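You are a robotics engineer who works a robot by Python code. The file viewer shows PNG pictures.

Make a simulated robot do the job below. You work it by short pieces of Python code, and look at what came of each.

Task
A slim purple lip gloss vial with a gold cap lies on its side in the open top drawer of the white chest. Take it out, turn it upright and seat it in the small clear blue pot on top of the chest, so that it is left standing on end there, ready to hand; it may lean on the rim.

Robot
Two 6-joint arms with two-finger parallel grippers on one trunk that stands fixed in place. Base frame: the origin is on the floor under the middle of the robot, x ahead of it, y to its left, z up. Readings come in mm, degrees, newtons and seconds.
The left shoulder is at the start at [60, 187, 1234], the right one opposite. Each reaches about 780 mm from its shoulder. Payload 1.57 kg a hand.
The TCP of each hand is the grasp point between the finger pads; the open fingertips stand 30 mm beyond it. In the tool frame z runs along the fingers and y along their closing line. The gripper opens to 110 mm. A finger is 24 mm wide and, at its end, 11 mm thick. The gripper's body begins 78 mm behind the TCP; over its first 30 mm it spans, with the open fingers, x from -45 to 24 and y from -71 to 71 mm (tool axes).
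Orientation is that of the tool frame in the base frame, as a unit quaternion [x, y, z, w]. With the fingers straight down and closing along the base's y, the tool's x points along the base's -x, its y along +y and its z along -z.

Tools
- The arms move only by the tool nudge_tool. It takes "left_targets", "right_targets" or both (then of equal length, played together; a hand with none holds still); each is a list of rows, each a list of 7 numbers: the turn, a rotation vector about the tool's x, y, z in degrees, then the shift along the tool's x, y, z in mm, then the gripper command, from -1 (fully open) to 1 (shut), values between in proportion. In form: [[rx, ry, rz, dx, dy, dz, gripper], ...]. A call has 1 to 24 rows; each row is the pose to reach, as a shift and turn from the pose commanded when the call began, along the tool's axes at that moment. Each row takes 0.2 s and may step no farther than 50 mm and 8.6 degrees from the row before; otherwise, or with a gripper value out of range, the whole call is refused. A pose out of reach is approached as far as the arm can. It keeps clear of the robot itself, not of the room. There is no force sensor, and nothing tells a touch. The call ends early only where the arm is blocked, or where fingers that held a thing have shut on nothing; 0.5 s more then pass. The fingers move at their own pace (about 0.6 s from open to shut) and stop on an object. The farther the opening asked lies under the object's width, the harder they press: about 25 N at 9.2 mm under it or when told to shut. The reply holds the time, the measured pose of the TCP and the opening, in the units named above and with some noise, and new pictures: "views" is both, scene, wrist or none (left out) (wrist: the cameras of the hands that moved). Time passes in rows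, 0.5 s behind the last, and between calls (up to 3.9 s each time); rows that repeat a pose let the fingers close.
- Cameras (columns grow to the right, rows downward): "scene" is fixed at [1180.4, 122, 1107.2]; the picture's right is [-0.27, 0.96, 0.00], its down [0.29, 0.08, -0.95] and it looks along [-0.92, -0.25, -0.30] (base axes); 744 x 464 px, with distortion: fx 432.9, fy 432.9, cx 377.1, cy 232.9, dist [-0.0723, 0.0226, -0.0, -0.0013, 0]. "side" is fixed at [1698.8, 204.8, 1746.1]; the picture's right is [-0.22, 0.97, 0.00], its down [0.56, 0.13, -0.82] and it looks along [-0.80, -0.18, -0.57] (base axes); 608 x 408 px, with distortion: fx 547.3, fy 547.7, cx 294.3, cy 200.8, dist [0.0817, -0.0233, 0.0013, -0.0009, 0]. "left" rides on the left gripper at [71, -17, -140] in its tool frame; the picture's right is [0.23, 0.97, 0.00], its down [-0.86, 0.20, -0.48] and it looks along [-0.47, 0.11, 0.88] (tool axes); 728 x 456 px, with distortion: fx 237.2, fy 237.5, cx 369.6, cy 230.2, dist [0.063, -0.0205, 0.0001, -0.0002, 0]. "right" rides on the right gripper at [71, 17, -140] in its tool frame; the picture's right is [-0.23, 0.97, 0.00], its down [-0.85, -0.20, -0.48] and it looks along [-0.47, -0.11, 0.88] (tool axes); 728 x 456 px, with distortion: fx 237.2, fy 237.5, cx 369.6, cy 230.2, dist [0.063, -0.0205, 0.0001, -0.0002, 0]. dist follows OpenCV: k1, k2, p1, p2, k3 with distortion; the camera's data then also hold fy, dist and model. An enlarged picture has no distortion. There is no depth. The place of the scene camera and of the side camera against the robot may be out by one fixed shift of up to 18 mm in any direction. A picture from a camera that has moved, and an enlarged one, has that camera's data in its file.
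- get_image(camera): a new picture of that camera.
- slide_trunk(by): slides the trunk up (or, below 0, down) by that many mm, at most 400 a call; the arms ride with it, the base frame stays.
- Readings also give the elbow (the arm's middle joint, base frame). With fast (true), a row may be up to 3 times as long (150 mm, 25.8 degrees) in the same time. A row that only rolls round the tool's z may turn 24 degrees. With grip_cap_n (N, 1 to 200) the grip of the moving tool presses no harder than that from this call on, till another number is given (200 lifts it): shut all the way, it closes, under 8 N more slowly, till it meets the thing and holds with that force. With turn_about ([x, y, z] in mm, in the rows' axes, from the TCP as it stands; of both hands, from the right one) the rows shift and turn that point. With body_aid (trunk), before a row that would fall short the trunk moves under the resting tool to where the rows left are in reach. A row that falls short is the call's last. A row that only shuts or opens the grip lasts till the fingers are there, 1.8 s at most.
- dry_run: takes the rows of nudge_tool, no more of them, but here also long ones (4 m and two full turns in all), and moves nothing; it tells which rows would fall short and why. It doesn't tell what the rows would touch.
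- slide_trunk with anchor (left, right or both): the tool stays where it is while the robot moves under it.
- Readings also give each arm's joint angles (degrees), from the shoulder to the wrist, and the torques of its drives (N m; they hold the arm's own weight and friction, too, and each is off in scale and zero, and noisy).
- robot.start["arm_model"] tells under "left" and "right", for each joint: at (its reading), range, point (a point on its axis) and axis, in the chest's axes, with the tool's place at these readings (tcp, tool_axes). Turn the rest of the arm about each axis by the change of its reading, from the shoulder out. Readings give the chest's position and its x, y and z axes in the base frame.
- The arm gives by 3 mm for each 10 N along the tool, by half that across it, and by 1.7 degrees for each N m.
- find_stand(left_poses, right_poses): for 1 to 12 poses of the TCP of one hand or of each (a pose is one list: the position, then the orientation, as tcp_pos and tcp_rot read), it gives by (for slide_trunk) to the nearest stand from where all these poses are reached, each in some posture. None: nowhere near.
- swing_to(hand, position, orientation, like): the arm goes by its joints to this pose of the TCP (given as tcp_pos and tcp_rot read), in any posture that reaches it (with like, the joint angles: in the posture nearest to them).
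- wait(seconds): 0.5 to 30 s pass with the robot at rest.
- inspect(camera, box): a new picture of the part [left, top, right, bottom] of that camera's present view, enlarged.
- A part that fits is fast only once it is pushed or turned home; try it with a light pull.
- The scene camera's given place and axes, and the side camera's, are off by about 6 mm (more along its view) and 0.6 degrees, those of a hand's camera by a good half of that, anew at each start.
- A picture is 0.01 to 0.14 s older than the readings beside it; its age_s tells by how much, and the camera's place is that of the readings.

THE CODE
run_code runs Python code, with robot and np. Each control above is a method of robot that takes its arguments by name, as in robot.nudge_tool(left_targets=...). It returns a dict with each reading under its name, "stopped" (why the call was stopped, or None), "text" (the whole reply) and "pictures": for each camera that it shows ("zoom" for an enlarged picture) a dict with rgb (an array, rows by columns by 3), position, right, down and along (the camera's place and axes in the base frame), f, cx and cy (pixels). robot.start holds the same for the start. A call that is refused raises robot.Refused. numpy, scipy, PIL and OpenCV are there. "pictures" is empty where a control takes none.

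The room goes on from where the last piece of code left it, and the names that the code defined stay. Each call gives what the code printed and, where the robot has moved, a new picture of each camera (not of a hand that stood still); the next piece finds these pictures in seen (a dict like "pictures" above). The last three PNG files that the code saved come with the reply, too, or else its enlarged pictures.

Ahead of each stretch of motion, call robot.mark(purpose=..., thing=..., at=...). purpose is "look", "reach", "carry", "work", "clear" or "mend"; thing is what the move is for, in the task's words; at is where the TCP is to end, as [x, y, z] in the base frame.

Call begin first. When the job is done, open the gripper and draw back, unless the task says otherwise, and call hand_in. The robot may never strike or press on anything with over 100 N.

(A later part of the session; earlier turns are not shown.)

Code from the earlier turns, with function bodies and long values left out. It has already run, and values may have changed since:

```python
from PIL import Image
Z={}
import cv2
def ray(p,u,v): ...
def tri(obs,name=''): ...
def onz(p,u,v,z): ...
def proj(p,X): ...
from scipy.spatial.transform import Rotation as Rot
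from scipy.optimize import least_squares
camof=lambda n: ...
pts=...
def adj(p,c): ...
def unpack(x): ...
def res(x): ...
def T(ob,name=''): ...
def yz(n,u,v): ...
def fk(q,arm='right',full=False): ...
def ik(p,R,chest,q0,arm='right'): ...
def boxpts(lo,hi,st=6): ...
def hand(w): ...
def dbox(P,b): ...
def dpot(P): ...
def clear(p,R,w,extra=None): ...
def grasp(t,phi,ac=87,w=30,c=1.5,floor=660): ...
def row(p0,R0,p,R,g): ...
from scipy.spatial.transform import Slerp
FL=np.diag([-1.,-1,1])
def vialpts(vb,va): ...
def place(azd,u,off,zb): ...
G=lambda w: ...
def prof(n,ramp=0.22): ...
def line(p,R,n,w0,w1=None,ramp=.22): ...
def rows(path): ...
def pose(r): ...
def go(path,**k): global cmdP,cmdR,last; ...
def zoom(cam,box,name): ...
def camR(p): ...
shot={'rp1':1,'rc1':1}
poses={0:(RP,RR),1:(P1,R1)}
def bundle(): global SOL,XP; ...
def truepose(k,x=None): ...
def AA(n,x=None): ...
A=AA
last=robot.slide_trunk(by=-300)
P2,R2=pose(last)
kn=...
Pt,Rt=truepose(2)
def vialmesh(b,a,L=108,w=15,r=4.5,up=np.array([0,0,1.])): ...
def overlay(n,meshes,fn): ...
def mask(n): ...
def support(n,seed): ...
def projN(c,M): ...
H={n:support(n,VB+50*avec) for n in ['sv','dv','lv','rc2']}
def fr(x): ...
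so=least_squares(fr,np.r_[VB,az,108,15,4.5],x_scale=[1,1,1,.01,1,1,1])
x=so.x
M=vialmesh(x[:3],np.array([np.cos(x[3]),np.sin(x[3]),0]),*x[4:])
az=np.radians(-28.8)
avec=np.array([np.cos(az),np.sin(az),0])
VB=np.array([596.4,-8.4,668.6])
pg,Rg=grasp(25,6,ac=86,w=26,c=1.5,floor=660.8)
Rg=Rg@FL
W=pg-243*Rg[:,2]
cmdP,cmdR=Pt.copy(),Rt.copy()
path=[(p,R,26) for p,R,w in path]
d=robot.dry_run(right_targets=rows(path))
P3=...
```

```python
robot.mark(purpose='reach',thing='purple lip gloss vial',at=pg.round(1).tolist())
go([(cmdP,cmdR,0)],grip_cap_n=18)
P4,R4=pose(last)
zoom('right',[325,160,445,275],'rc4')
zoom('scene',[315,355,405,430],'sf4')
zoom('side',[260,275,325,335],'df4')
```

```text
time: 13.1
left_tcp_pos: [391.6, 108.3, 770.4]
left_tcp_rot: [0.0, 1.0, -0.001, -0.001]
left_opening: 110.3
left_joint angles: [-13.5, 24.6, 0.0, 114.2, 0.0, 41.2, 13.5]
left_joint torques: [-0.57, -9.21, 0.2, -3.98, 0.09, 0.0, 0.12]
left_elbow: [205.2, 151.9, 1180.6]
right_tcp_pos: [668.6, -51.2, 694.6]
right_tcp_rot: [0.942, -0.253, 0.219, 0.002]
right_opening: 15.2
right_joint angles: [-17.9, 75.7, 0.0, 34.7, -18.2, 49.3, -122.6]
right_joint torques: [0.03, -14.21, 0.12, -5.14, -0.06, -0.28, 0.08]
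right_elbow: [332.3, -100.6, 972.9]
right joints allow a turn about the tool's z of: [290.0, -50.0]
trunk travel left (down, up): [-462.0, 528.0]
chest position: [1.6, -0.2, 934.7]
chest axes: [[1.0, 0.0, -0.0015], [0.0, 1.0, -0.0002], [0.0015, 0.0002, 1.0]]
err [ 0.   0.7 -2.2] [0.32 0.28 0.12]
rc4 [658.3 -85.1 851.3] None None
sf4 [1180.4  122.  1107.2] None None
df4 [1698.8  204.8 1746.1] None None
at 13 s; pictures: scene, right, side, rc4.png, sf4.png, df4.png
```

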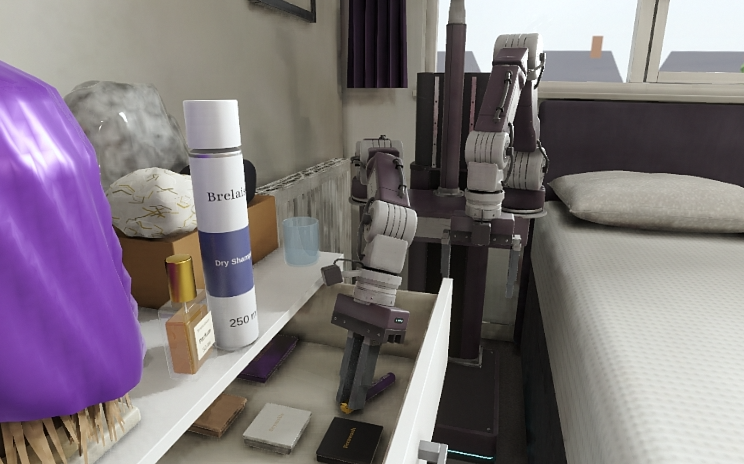

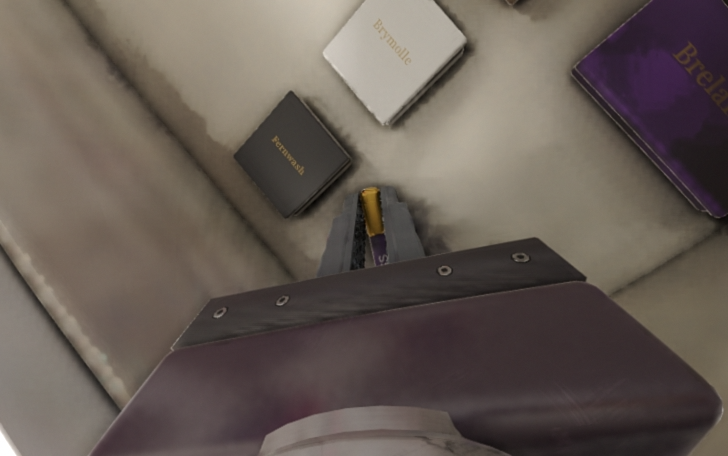

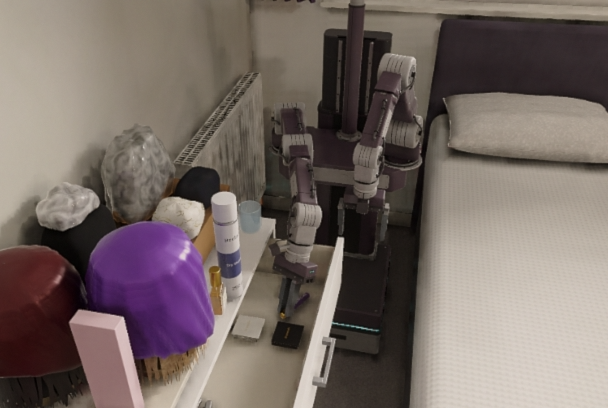

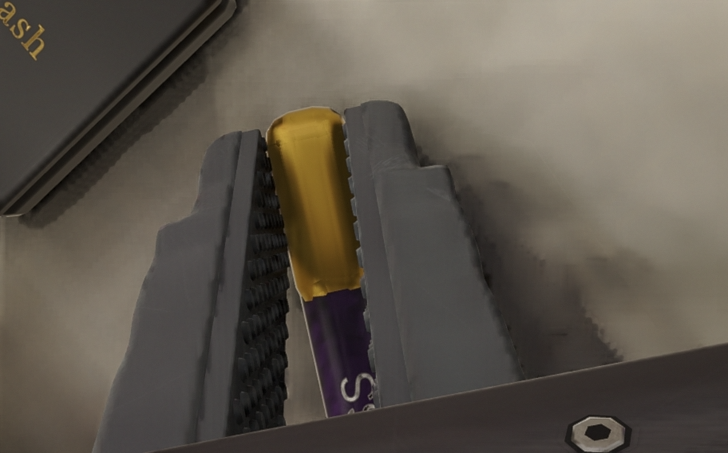

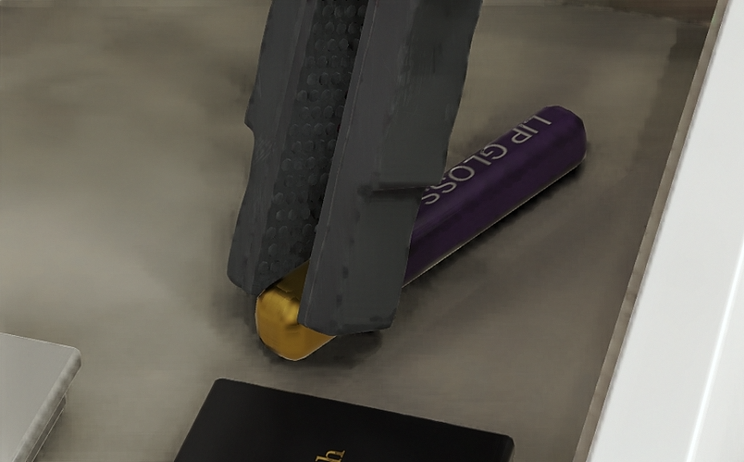

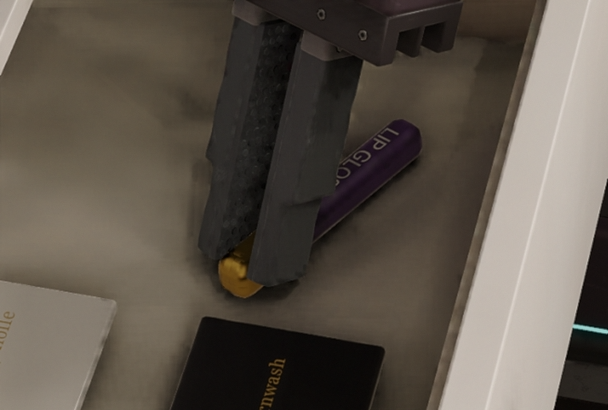

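```python
POT=np.array([541.0,-184.3])
Pg=(P3+P4+pg)/3
vb_t=Rg.T@(VB+[0,0,.6]-Pg); vb_t[1]=0; va_t=Rg.T@avec; VP=vialpts(vb_t,va_t);print(vb_t,va_t)
pov,Rp=place(-27,11,2,920);print(pov)
cmdP=Pg.copy()
def bez(c,t):
    c=[np.array(x,float) for x in c]
    while len(c)>1:c=[a+(b-a)*t for a,b in zip(c,c[1:])]
    return c[0]
cp=[Pg,Pg+[-45,10,150],[590,-35,950],[555,-110,1030],pov]
ts=np.linspace(0,1,400);B=np.array([bez(cp,t) for t in ts]);L=np.r_[0,np.cumsum(np.linalg.norm(np.diff(B,axis=0),axis=1))];print(L[-1])
n=24;fp=prof(n,.25);frr=np.r_[np.zeros(5),prof(19,.3)]
sl=Slerp([0,1],Rot.from_matrix([cmdR,Rp]))
path=[(bez(cp,np.interp(f*L[-1],L,ts)),sl(min(g,1)).as_matrix(),0) for f,g in zip(fp,frr)]
ch=np.array(last['chest position']);q=last['right_joint angles']
pl,Rl,PL=fk(last['left_joint angles'],'left',True)
def seg(P): return np.concatenate([np.linspace(a,b,15) for a,b in zip(P,P[1:])])
SL=seg(PL[1:]+[pl])
for p,R,w in path:
    q,e=ik(p,R,ch,q);pr,_,PR=fk(q,'right',True);S=seg(PR[1:]+[pr])
    print(p.round(0),q.round(0),round(e,1),round(np.linalg.norm(S[:,None]-SL,axis=2).min()),list(clear(p,R,16,VP).values()))
print(robot.dry_run(right_targets=rows(path))['text'])
```

```text
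[-87.42699711   0.         -11.47695872] [9.06307787e-01 1.95439969e-17 4.22618262e-01]
[ 537.95653304 -182.74927613 1008.01062389]
413.74697890056075
[668. -52. 697.] [ -18.   76.    0.   34.  -18.   50. -122.] 0.0 179 [('cb', 16), ('front', 24), ('dside', 49), ('top', 27), ('cb', 21)]
[666. -51. 703.] [ -18.   75.    0.   36.  -19.   49. -122.] 0.0 178 [('cb', 20), ('front', 25), ('dside', 50), ('top', 31), ('cb', 23)]
[663. -51. 712.] [ -18.   73.    0.   38.  -19.   49. -122.] 0.0 177 [('cb', 27), ('top', 25), ('front', 51), ('top', 38), ('cb', 27)]
[660. -50. 725.] [ -18.   70.    0.   42.  -19.   49. -121.] 0.0 176 [('cb', 39), ('top', 24), ('front', 55), ('top', 48), ('cb', 35)]
[655. -49. 741.] [ -19.   66.    0.   45.  -19.   49. -121.] 0.0 174 [('cb', 55), ('top', 24), ('front', 63), ('top', 62), ('cb', 49)]
[648. -48. 761.] [ -19.   62.    0.   49.  -20.   49. -120.] 0.0 170 [('top', 58), ('top', 26), ('front', 75), ('top', 80), ('dside', 44)]
[642. -47. 783.] [ -20.   58.    0.   54.  -22.   48. -118.] 0.0 165 [('top', 56), ('top', 38), ('front', 89), ('pot', 91), ('dside', 38)]
[635. -47. 805.] [ -21.   53.    0.   60.  -26.   47. -114.] 0.0 159 [('top', 54), ('top', 54), ('pot', 95), ('pot', 96), ('dside', 32)]
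[628. -47. 827.] [ -23.   48.    0.   65.  -32.   45. -109.] 0.0 150 [('top', 52), ('pot', 64), ('pot', 102), ('pot', 105), ('dside', 27)]
[621. -49. 849.] [ -25.   44.    0.   71.  -40.   44. -101.] 0.0 138 [('top', 50), ('pot', 65), ('pot', 112), ('pot', 118), ('dside', 28)]
[613. -51. 871.] [-27.  40.   0.  78. -50.  43. -92.] 0.0 122 [('top', 53), ('pot', 72), ('pot', 123), ('pot', 133), ('dside', 35)]
[606. -54. 892.] [-29.  36.   0.  83. -60.  43. -82.] 0.0 108 [('top', 60), ('pot', 81), ('pot', 134), ('pot', 148), ('dside', 46)]
[598. -60. 913.] [-30.  33.   0.  89. -70.  45. -74.] 0.0 99 [('top', 70), ('pot', 88), ('pot', 144), ('pot', 163), ('dside', 59)]
[590. -67. 934.] [-32.  30.   0.  94. -79.  48. -66.] 0.0 95 [('pot', 78), ('pot', 94), ('pot', 151), ('pot', 176), ('dside', 73)]
[582. -76. 953.] [-33.  27.   0.  99. -87.  51. -58.] 0.0 95 [('pot', 74), ('pot', 98), ('pot', 156), ('pot', 188), ('pot', 81)]
[574. -88. 971.] [-33.  25.   0. 104. -95.  55. -52.] 0.0 101 [('pot', 73), ('pot', 102), ('pot', 158), ('blk', 194), ('pot', 71)]
[ 566. -102.  987.] [ -33.   23.    0.  110. -102.   59.  -45.] 0.0 112 [('pot', 78), ('pot', 104), ('pot', 155), ('blk', 192), ('pot', 58)]
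[ 558. -119. 1000.] [ -32.   22.    0.  115. -109.   63.  -39.] 0.0 128 [('pot', 86), ('pot', 103), ('pot', 149), ('blk', 187), ('pot', 41)]
[ 551. -137. 1008.] [ -30.   21.    0.  120. -116.   69.  -33.] 0.0 147 [('blk', 87), ('pot', 93), ('pot', 139), ('blk', 180), ('pot', 26)]
[ 546. -153. 1011.] [ -28.   22.    0.  124. -122.   74.  -28.] 0.0 164 [('blk', 71), ('pot', 84), ('pot', 128), ('blk', 172), ('pot', 22)]
[ 542. -166. 1011.] [ -26.   23.    0.  127. -126.   78.  -23.] 0.0 177 [('blk', 58), ('pot', 77), ('pot', 118), ('blk', 166), ('pot', 24)]
[ 540. -176. 1010.] [ -24.   25.    0.  129. -129.   82.  -21.] 0.0 187 [('blk', 48), ('pot', 71), ('pot', 110), ('blk', 161), ('pot', 27)]
[ 538. -181. 1009.] [ -23.   26.    0.  130. -130.   84.  -19.] 0.0 192 [('blk', 43), ('pot', 66), ('pot', 106), ('blk', 158), ('pot', 28)]
[ 538. -183. 1008.] [ -23.   26.    0.  130. -131.   85.  -18.] 0.0 194 [('blk', 41), ('pot', 65), ('pot', 104), ('blk', 157), ('pot', 27)]
every row is in reach
at 13 s; pictures: scene, side
```

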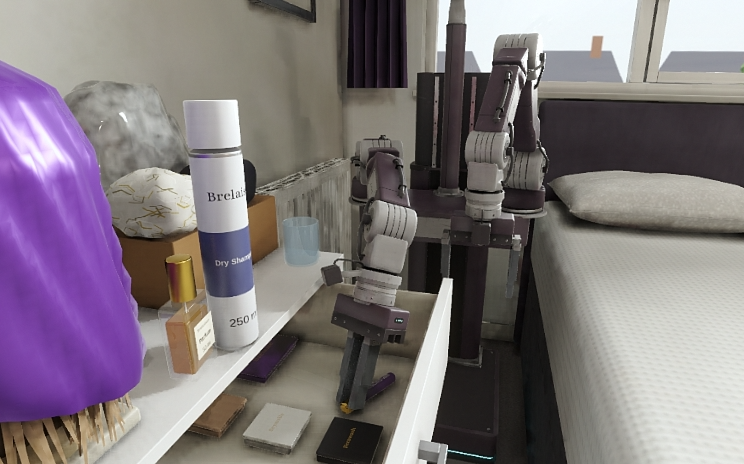

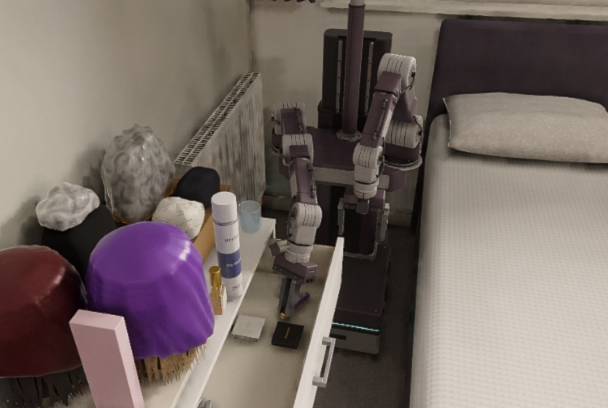

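```python
pov,Rp=place(-21,11,2,920);print(pov)
def mk(k0,yaw):
    cp=[Pg,Pg+[-45,10,150],[600,-45,930],[565,-135,1035],pov]
    B=np.array([bez(cp,t) for t in ts]);L=np.r_[0,np.cumsum(np.linalg.norm(np.diff(B,axis=0),axis=1))]
    frr=np.r_[np.zeros(k0),prof(24-k0,.3)];sl=Slerp([0,1],Rot.from_matrix([cmdR,Rp]))
    return [(bez(cp,np.interp(f*L[-1],L,ts)),Rot.from_euler('z',yaw*np.sin(np.pi*min(g,1)),degrees=True).as_matrix()@sl(min(g,1)).as_matrix(),0) for f,g in zip(fp,frr)]
path=mk(6,8);q=last['right_joint angles']
for p,R,w in path:
    q,e=ik(p,R,ch,q);pr,_,PR=fk(q,'right',True);S=seg(PR[1:]+[pr])
    print(p.round(0),q.round(0),round(e,1),round(np.linalg.norm(S[:,None]-SL,axis=2).min()),list(clear(p,R,16,VP).values()))
print(robot.dry_run(right_targets=rows(path))['text'])
```

```text
[ 537.81111069 -183.07590008 1008.01062389]
[668. -52. 697.] [ -18.   76.    0.   34.  -18.   50. -122.] 0.0 179 [('cb', 16), ('front', 24), ('dside', 49), ('top', 26), ('cb', 21)]
[666. -51. 703.] [ -18.   75.    0.   36.  -19.   49. -122.] 0.0 178 [('cb', 19), ('front', 25), ('dside', 50), ('top', 31), ('cb', 23)]
[664. -51. 712.] [ -18.   73.    0.   38.  -19.   49. -122.] 0.0 177 [('cb', 26), ('top', 25), ('front', 51), ('top', 38), ('cb', 27)]
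[660. -50. 724.] [ -18.   70.    0.   41.  -19.   49. -121.] 0.0 176 [('cb', 38), ('top', 24), ('front', 55), ('top', 48), ('cb', 35)]
[655. -49. 740.] [ -19.   67.    0.   45.  -19.   49. -121.] 0.0 174 [('cb', 54), ('top', 23), ('front', 62), ('top', 61), ('cb', 48)]
[649. -49. 760.] [ -19.   63.    0.   48.  -19.   50. -121.] 0.0 172 [('top', 58), ('top', 24), ('top', 74), ('top', 78), ('dside', 45)]
[643. -49. 781.] [ -19.   59.    0.   52.  -20.   50. -121.] 0.0 171 [('top', 55), ('top', 35), ('top', 89), ('pot', 90), ('dside', 38)]
[636. -49. 803.] [ -20.   54.    0.   57.  -22.   48. -119.] 0.0 169 [('top', 52), ('top', 50), ('pot', 90), ('pot', 93), ('dside', 32)]
[630. -51. 824.] [ -21.   49.    0.   63.  -25.   45. -117.] 0.0 165 [('top', 50), ('pot', 60), ('pot', 94), ('pot', 101), ('dside', 27)]
[623. -53. 846.] [ -22.   44.    0.   70.  -31.   42. -113.] 0.0 160 [('top', 47), ('pot', 58), ('pot', 99), ('pot', 111), ('dside', 27)]
[617. -57. 867.] [ -23.   38.    0.   78.  -40.   37. -106.] 0.0 152 [('top', 47), ('pot', 59), ('pot', 107), ('pot', 122), ('dside', 34)]
[610. -62. 888.] [-24.  33.   0.  87. -53.  33. -95.] 0.0 144 [('top', 53), ('pot', 61), ('pot', 113), ('pot', 134), ('dside', 44)]
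[604. -69. 908.] [-25.  29.   0.  94. -69.  31. -81.] 0.0 142 [('top', 61), ('pot', 64), ('pot', 120), ('pot', 146), ('dside', 57)]
[597. -77. 928.] [-25.  25.   0. 101. -84.  32. -67.] 0.0 144 [('pot', 68), ('pot', 67), ('pot', 125), ('pot', 158), ('dside', 70)]
[590. -87. 946.] [-25.  22.   0. 107. -99.  35. -54.] 0.0 149 [('pot', 65), ('pot', 72), ('pot', 129), ('blk', 158), ('top', 66)]
[582. -98. 964.] [ -25.   19.    0.  113. -110.   39.  -44.] 0.0 157 [('pot', 67), ('pot', 78), ('pot', 131), ('blk', 157), ('pot', 59)]
[ 575. -112.  980.] [ -25.   18.    0.  118. -119.   45.  -36.] 0.0 167 [('pot', 73), ('pot', 85), ('pot', 132), ('blk', 156), ('pot', 46)]
[ 567. -127.  995.] [ -24.   17.    0.  123. -126.   52.  -30.] 0.0 178 [('pot', 82), ('pot', 86), ('pot', 130), ('blk', 155), ('pot', 31)]
[ 559. -143. 1005.] [ -23.   17.    0.  127. -132.   61.  -25.] 0.0 190 [('blk', 85), ('pot', 83), ('pot', 126), ('blk', 154), ('pot', 21)]
[ 551. -157. 1011.] [ -22.   18.    0.  130. -135.   68.  -21.] 0.0 200 [('blk', 70), ('pot', 79), ('pot', 120), ('blk', 153), ('pot', 22)]
[ 546. -169. 1012.] [ -21.   20.    0.  132. -138.   75.  -18.] 0.0 209 [('blk', 58), ('pot', 74), ('pot', 114), ('blk', 151), ('pot', 25)]
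[ 541. -177. 1011.] [ -20.   22.    0.  133. -139.   80.  -16.] 0.0 215 [('blk', 49), ('pot', 70), ('pot', 109), ('blk', 150), ('pot', 27)]
[ 539. -182. 1009.] [ -20.   23.    0.  134. -140.   83.  -14.] 0.0 218 [('blk', 44), ('pot', 66), ('pot', 105), ('blk', 149), ('pot', 28)]
[ 538. -183. 1008.] [ -19.   24.    0.  134. -140.   84.  -14.] 0.0 219 [('blk', 43), ('pot', 65), ('pot', 104), ('blk', 149), ('pot', 27)]
every row is in reach
at 13 s; pictures: scene, side
```

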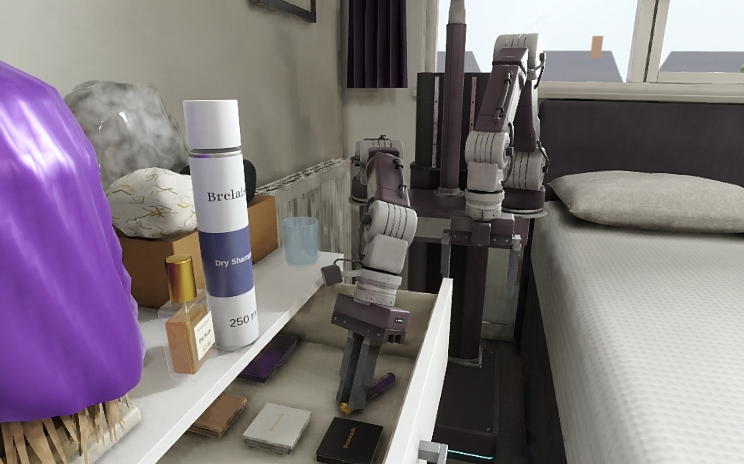

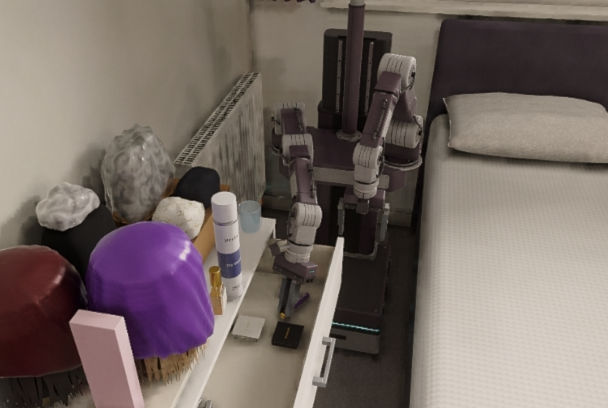

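```python
robot.mark(purpose='carry',thing='purple lip gloss vial',at=place(-21,11,2,836)[0].round(1).tolist())
go(path)
P5,R5=pose(last)
zoom('right',[325,160,445,275],'rc5')
zoom('scene',[250,140,370,275],'sf5')
zoom('side',[210,150,300,240],'df5')
```

```text
time: 18.4
left_tcp_pos: [391.9, 108.1, 770.3]
left_tcp_rot: [0.0, 1.0, -0.001, -0.001]
left_opening: 110.3
left_joint angles: [-13.4, 24.7, 0.0, 114.1, 0.0, 41.3, 13.4]
left_joint torques: [-0.6, -9.36, 0.04, -3.72, 0.14, 0.01, 0.15]
left_elbow: [204.9, 152.4, 1181.5]
right_tcp_pos: [538.5, -184.5, 1007.1]
right_tcp_rot: [0.626, -0.116, 0.758, 0.14]
right_opening: 15.2
right_joint angles: [-19.1, 23.8, 0.0, 134.5, -140.7, 84.2, -13.8]
right_joint torques: [0.21, -8.01, -0.18, -4.19, -0.28, 1.27, 0.01]
right_elbow: [197.3, -138.9, 1182.0]
right joints allow a turn about the tool's z of: [180.0, -150.0]
trunk travel left (down, up): [-462.0, 528.0]
chest position: [1.1, 0.4, 934.7]
chest axes: [[1.0, 0.0, -0.0011], [0.0, 1.0, 0.0], [0.0011, 0.0, 1.0]]
err [ 0.7 -1.4 -0.9] [0.07 0.09 0.04]
rc5 [ 392.7 -145.7 1050.9] None None
sf5 [1180.4  122.  1107.2] None None
df5 [1698.8  204.8 1746.1] None None
at 18 s; pictures: scene, right, side, rc5.png, sf5.png, df5.png
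```

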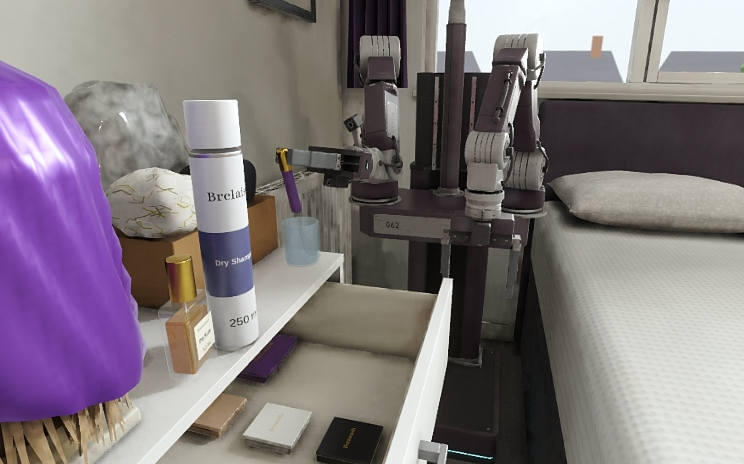

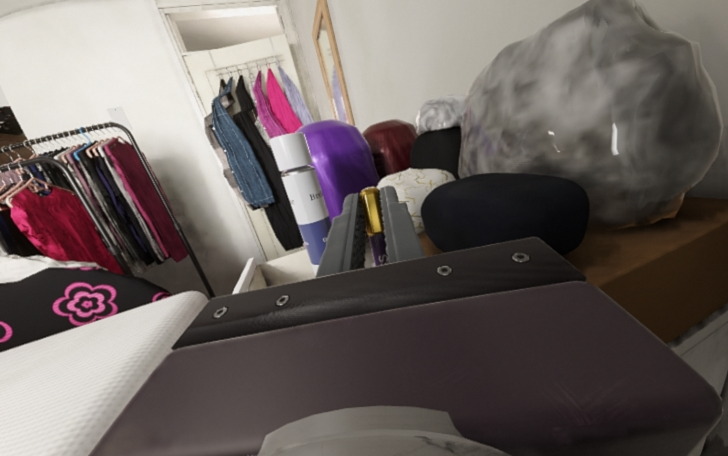

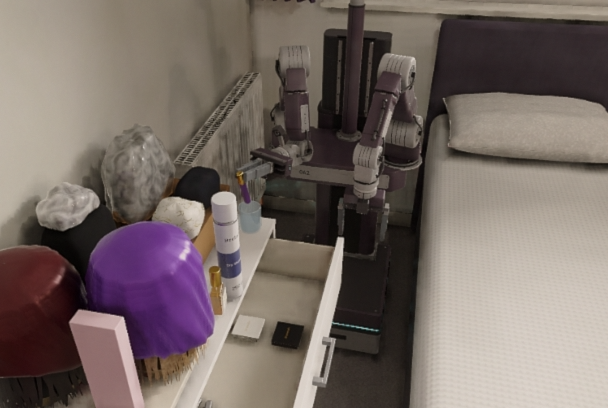

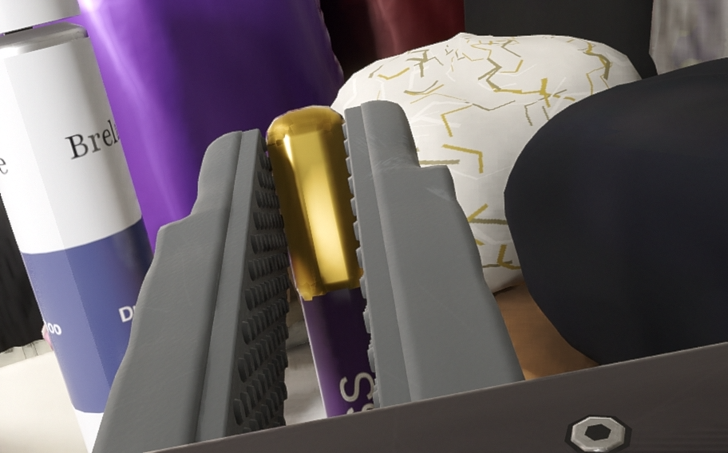

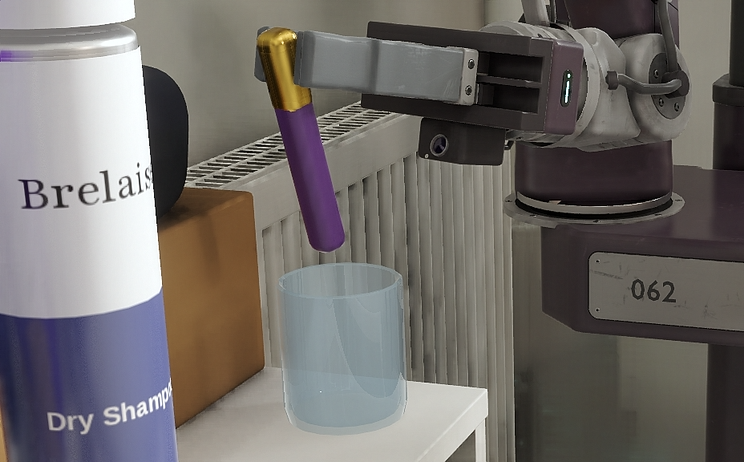

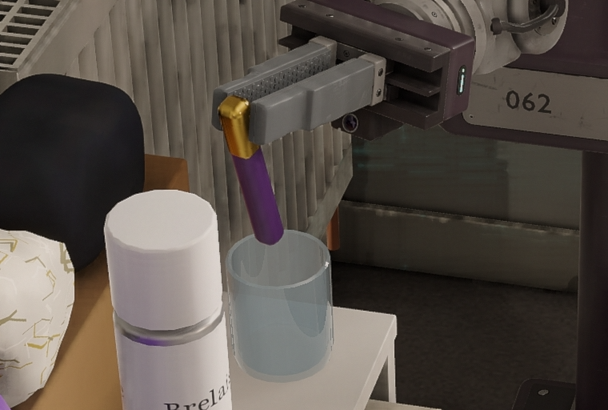

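```python
zoom('scene',[262,140,332,222],'sf5a');zoom('scene',[262,195,340,272],'sf5b');zoom('side',[220,165,280,237],'df5a')
def circ(r,z): return np.array([[POT[0]+r*np.cos(a),POT[1]+r*np.sin(a),z] for a in np.linspace(0,6.28,60)])
def ov(n,ms,fn):
    im=Z[n]['rgb'].copy();c=A(n)
    for M in ms:
        h=cv2.convexHull((projN(c,M)*16).astype(np.int32));cv2.polylines(im,[h],True,(0,255,0),1,cv2.LINE_AA,4)
    Image.fromarray(im).save(fn)
Pm=(P5+cmdP)/2
Vm=vialmesh(vb_t,va_t,110,15.2,4.5)@cmdR.T+Pm
Fm=boxpts([-12,-18.6,-3],[12,-7.6,30])@cmdR.T+Pm
for i,n in enumerate(['sf5a','sf5b','df5a']): ov(n,[Vm,Fm,circ(28,899.3),circ(25,835)],f'o{i+1}.png')
T([('sf5',329,247),('df5',271,239)],'foot');print(Pm+cmdR@vb_t)
```

```text
sf5a [1180.4  122.  1107.2] None None
sf5b [1180.4  122.  1107.2] None None
df5a [1698.8  204.8 1746.1] None None
foot [ 548.4 -185.7  918.3] [('', [-0.0, 0.0, 0.0]), ('', [0.0, -0.0, -0.0])]
[ 543.21160551 -185.72878586  919.54468805]
at 18 s; pictures: o1.png, o2.png, o3.png
```

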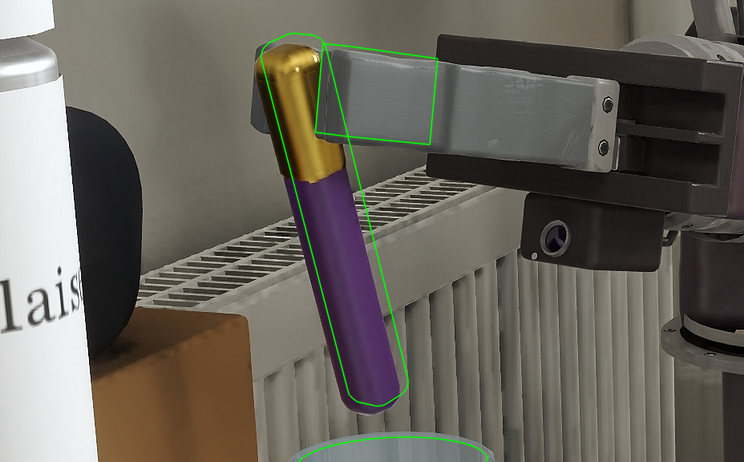

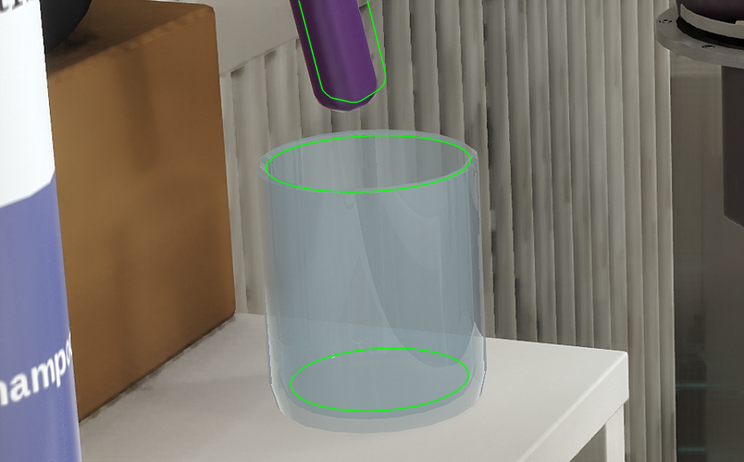

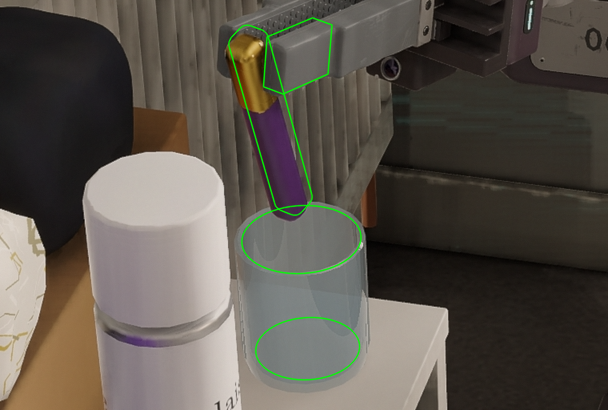

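```python
foot=np.array([546.3,-186.5,918.0]);h=np.array([np.cos(np.radians(-21)),np.sin(np.radians(-21)),0])
cmdP=Pm.copy();vb_t=cmdR.T@(foot-Pm);VP=vialpts(vb_t,va_t)
pin=cmdP+(np.r_[POT,834.8]+1.0*h-foot);print(pin)
path=line(pin,cmdR,10,0,ramp=.4)
print([clear(p,R,16,VP) for p,R,w in path[-1:]])
d=robot.dry_run(right_targets=rows(path));print(d['text'])
if 'every row' in d['text']:
    robot.mark(purpose='carry',thing='purple lip gloss vial',at=pin.round(1).tolist())
    go(path);P6,R6=pose(last)
    zoom('right',[325,160,445,275],'rc6');zoom('scene',[262,185,340,272],'sf6');zoom('side',[220,175,280,237],'df6')
```

```text
[ 533.78913577 -181.94631799  924.35531195]
[{'fing': ('pot', 8), 'body': ('top', 37), 'wrist': ('top', 71), 'cam': ('pot', 130), 'vial': ('pot', 3)}]
every row is in reach
time: 20.6
left_tcp_pos: [391.5, 108.3, 770.5]
left_tcp_rot: [0.0, 1.0, -0.001, -0.001]
left_opening: 110.3
left_joint angles: [-13.4, 24.7, 0.0, 114.1, 0.0, 41.2, 13.5]
left_joint torques: [-0.59, -8.72, 0.14, -4.04, 0.18, -0.03, 0.12]
left_elbow: [203.6, 153.6, 1179.8]
right_tcp_pos: [534.5, -182.2, 925.4]
right_tcp_rot: [0.625, -0.115, 0.76, 0.139]
right_opening: 15.2
right_joint angles: [-19.7, 41.5, 0.0, 134.1, -139.9, 97.9, -2.8]
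right_joint torques: [1.2, -8.39, -0.21, -1.86, -0.04, 0.58, 0.05]
right_elbow: [263.2, -115.0, 1128.4]
right joints allow a turn about the tool's z of: [170.0, -170.0]
trunk travel left (down, up): [-462.0, 528.0]
chest position: [0.9, 0.6, 934.8]
chest axes: [[1.0, 0.0, -0.0009], [0.0, 1.0, -0.0002], [0.0009, 0.0002, 1.0]]
err [ 0.7 -0.3  1. ] [ 0.01 -0.14  0.22]
rc6 [ 387.4 -143.6  967.6] None None
sf6 [1180.4  122.  1107.2] None None
df6 [1698.8  204.8 1746.1] None None
at 21 s; pictures: scene, right, side, rc6.png, sf6.png, df6.png
```

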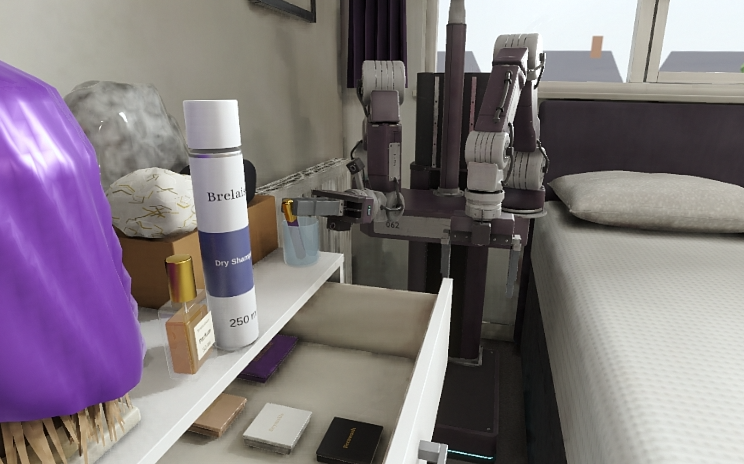

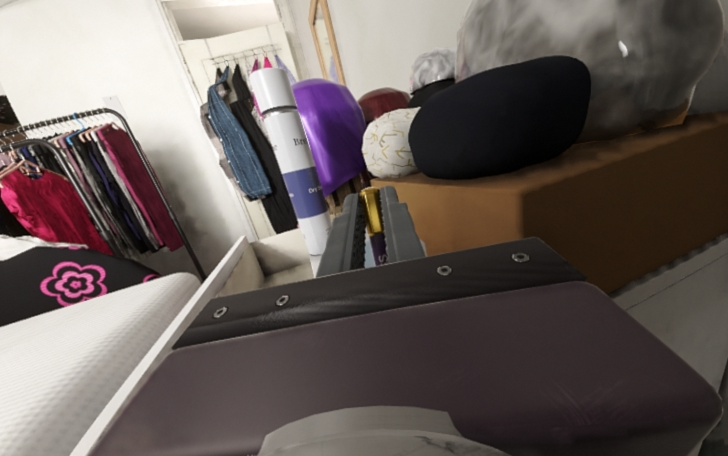

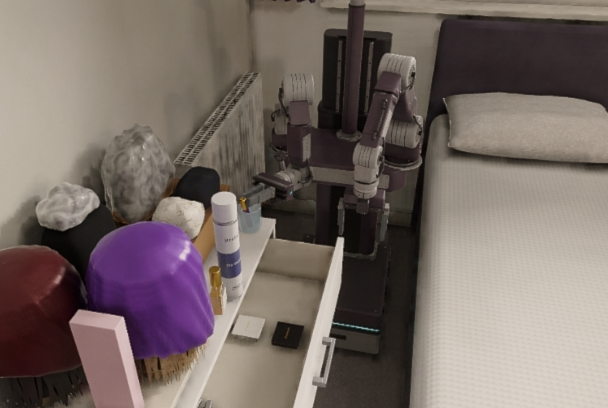

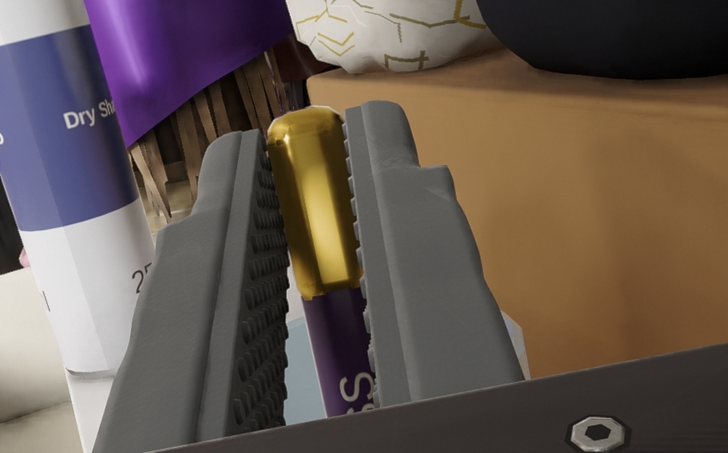

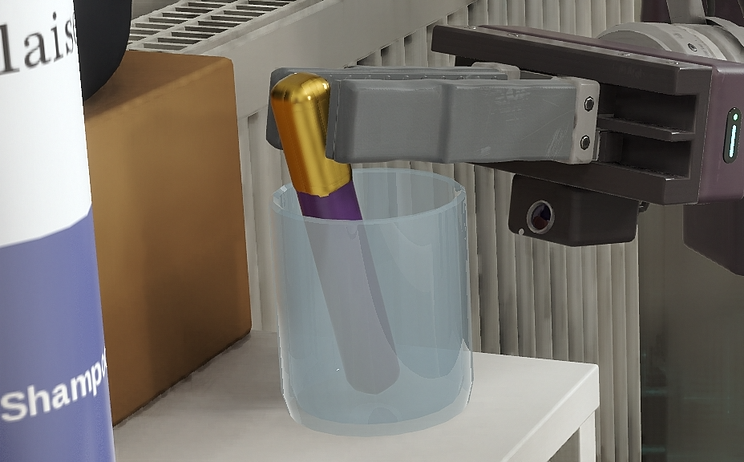

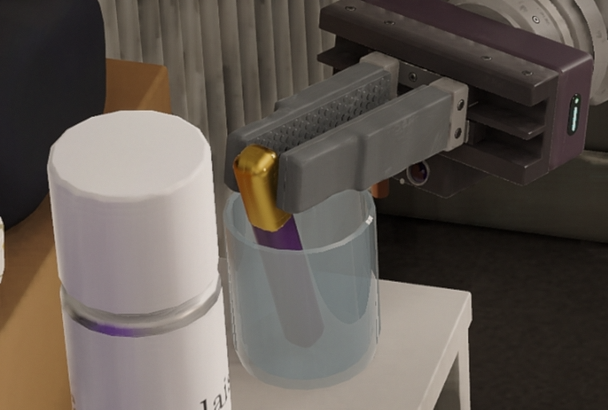

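```python
pe=cmdP+[0,0,-1.5]
robot.mark(purpose='clear',thing='purple lip gloss vial',at=pe.round(1).tolist())
go([(cmdP+[0,0,-1],cmdR,0),(pe,cmdR,20),(pe,cmdR,28),(pe,cmdR,38)])
zoom('right',[325,160,445,275],'rc7');zoom('scene',[262,185,340,272],'sf7');zoom('side',[220,175,280,237],'df7')
```

```text
time: 21.9
left_tcp_pos: [391.9, 108.2, 770.3]
left_tcp_rot: [0.0, 1.0, -0.001, -0.001]
left_opening: 110.3
left_joint angles: [-13.4, 24.7, 0.0, 114.1, 0.0, 41.2, 13.5]
left_joint torques: [-0.82, -9.26, 0.12, -3.83, 0.14, 0.04, 0.15]
left_elbow: [203.6, 153.6, 1179.8]
right_tcp_pos: [535.0, -182.1, 922.0]
right_tcp_rot: [0.625, -0.114, 0.759, 0.139]
right_opening: 37.9
right_joint angles: [-19.9, 42.0, 0.0, 134.1, -139.7, 98.3, -2.5]
right_joint torques: [0.52, -9.65, -0.34, -2.69, -0.06, 1.33, 0.06]
right_elbow: [259.8, -115.7, 1123.1]
right joints allow a turn about the tool's z of: [170.0, -170.0]
trunk travel left (down, up): [-462.0, 528.0]
chest position: [1.2, 0.4, 934.7]
chest axes: [[1.0, 0.0, -0.0013], [0.0, 1.0, -0.0001], [0.0013, 0.0001, 1.0]]
err [ 1.2 -0.2 -0.9] [-0.06 -0.05  0.28]
rc7 [ 385.8 -143.5  965.6] None None
sf7 [1180.4  122.  1107.2] None None
df7 [1698.8  204.8 1746.1] None None
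at 22 s; pictures: scene, right, side, rc7.png, sf7.png, df7.png
```

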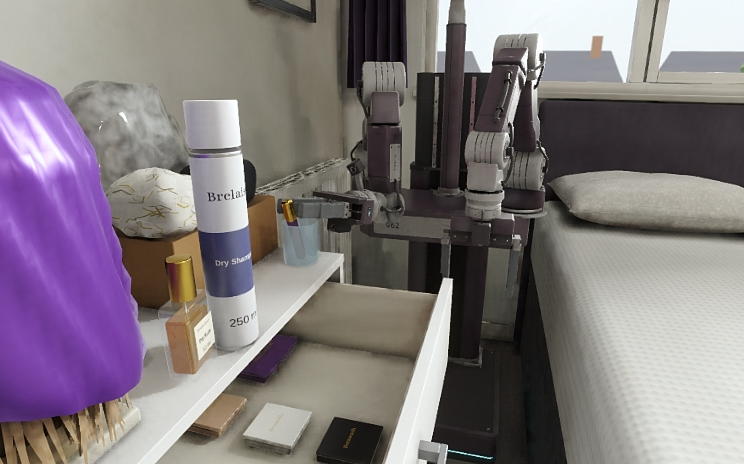

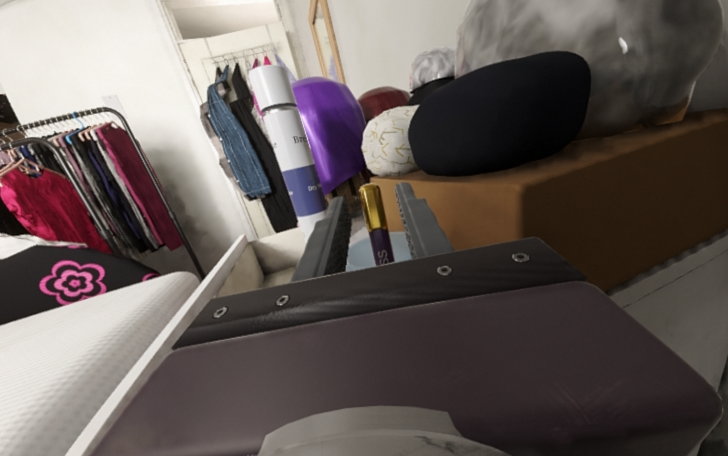

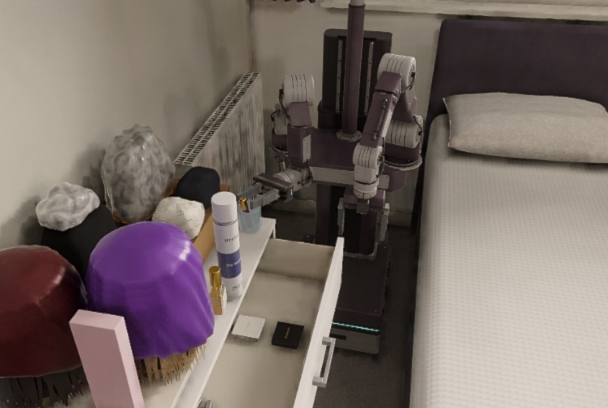

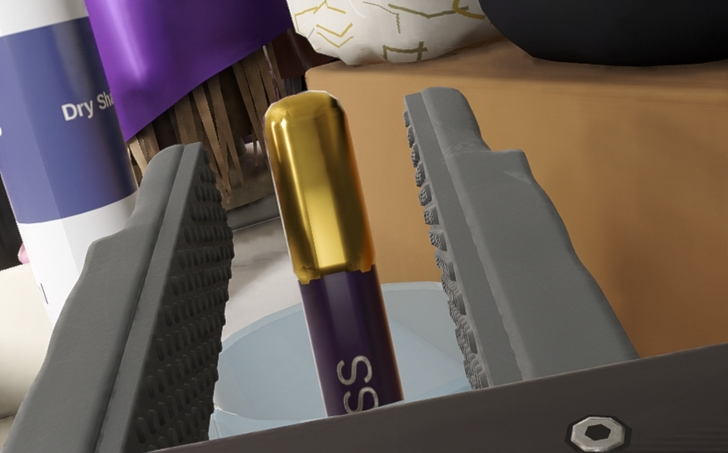

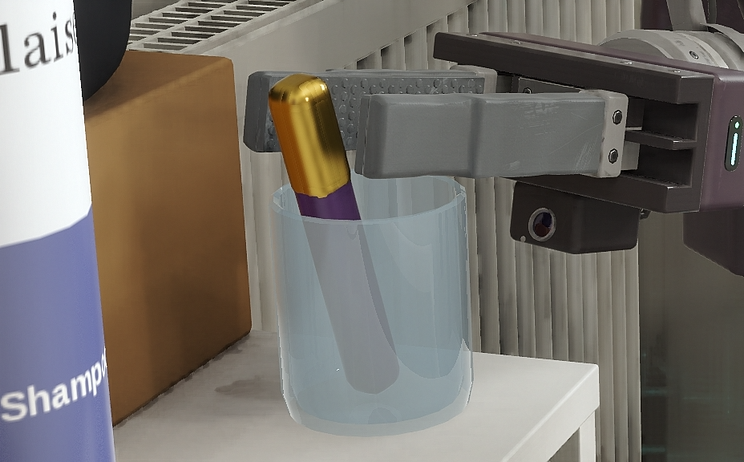

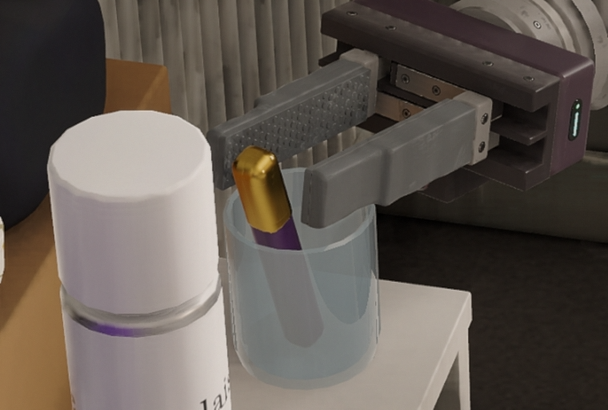

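```python
pend=cmdP+[-30,40,135]
cp=[cmdP,cmdP+[-22,8,70],pend]
path=[(bez(cp,f),cmdR,38+72*np.clip((f-.2)/.8,0,1)) for f in prof(9,.35)]
cl=[min(v[1] for v in clear(p,R,w).values()) for p,R,w in path];print(cl)
q,e=ik(pend,cmdR,ch,last['right_joint angles']);pr,_,PR=fk(q,'right',True);print(q.round(),np.linalg.norm(seg(PR[1:]+[pr])[:,None]-SL,axis=2).min())
d=robot.dry_run(right_targets=rows(path));print(d['text'])
if 'every row' in d['text'] and min(cl)>5:
    robot.mark(purpose='clear',thing='purple lip gloss vial',at=pend.round(1).tolist())
    go(path)
    zoom('scene',[262,185,340,272],'sf8');zoom('side',[220,175,280,237],'df8');zoom('scene',[150,230,490,464],'sd8')
```

```text
[12, 23, 37, 35, 35, 37, 47, 55, 58]
[ -31.   13.    0.  135. -129.   81.  -25.] 191.532681944742
every row is in reach
time: 24.1
left_tcp_pos: [391.7, 108.2, 770.3]
left_tcp_rot: [0.0, 1.0, -0.001, -0.001]
left_opening: 110.3
left_joint angles: [-13.4, 24.7, 0.0, 114.1, 0.0, 41.3, 13.4]
left_joint torques: [-0.52, -9.69, 0.25, -3.84, 0.12, 0.02, 0.13]
left_elbow: [205.1, 152.9, 1179.3]
right_tcp_pos: [503.4, -141.2, 1057.4]
right_tcp_rot: [0.627, -0.115, 0.758, 0.14]
right_opening: 109.9
right_joint angles: [-30.7, 12.1, 0.0, 135.3, -128.5, 80.2, -25.4]
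right_joint torques: [0.76, -7.28, 0.17, -4.17, -0.67, 1.14, 0.11]
right_elbow: [139.0, -141.3, 1205.5]
right joints allow a turn about the tool's z of: [190.0, -140.0]
trunk travel left (down, up): [-462.0, 528.0]
chest position: [0.9, 0.5, 934.7]
chest axes: [[1.0, 0.0, -0.0009], [0.0, 1.0, -0.0001], [0.0009, 0.0001, 1.0]]
err [-0.4  0.7 -0.5] [-0.    0.19  0.13]
sf8 [1180.4  122.  1107.2] None None
df8 [1698.8  204.8 1746.1] None None
sd8 [1180.4  122.  1107.2] None None
at 24 s; pictures: scene, right, side, sf8.png, df8.png, sd8.png
```

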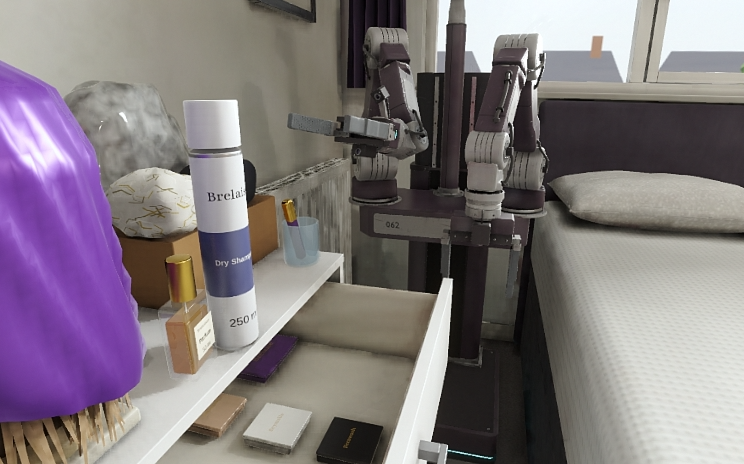

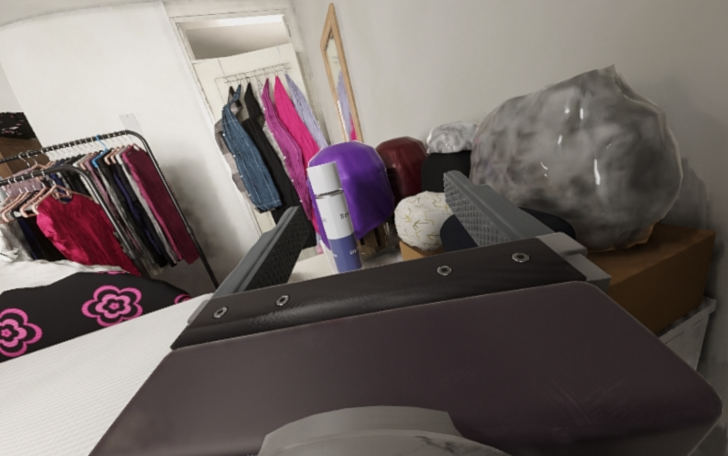

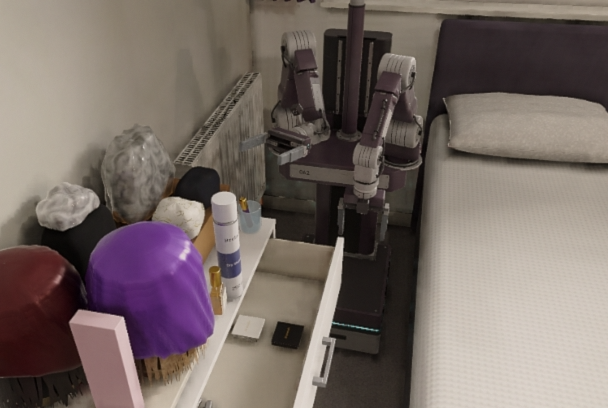

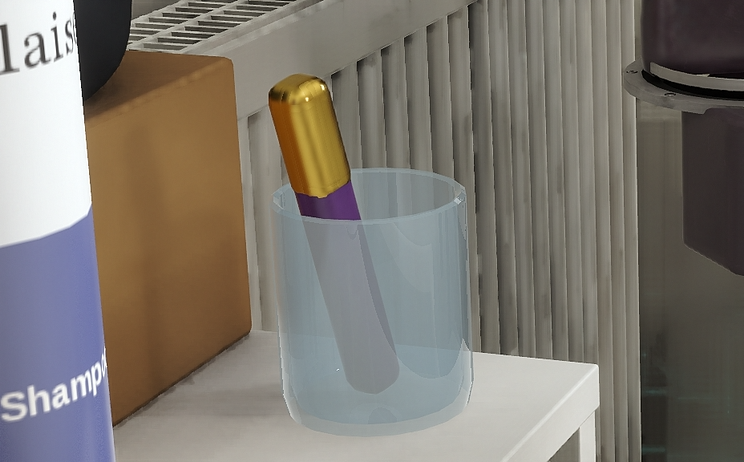

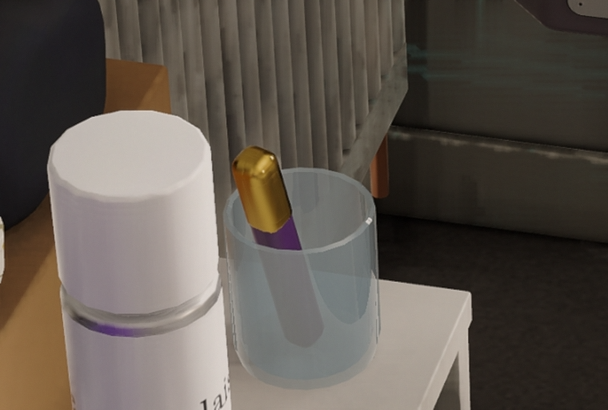

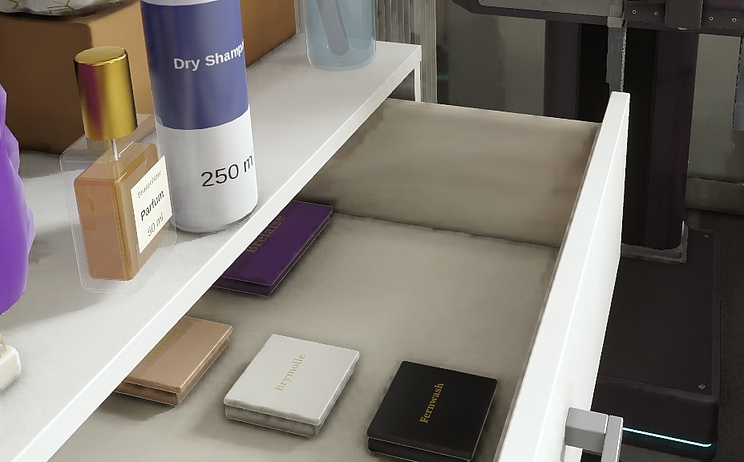

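Request:
hand_in()

```text
Handed in.
```

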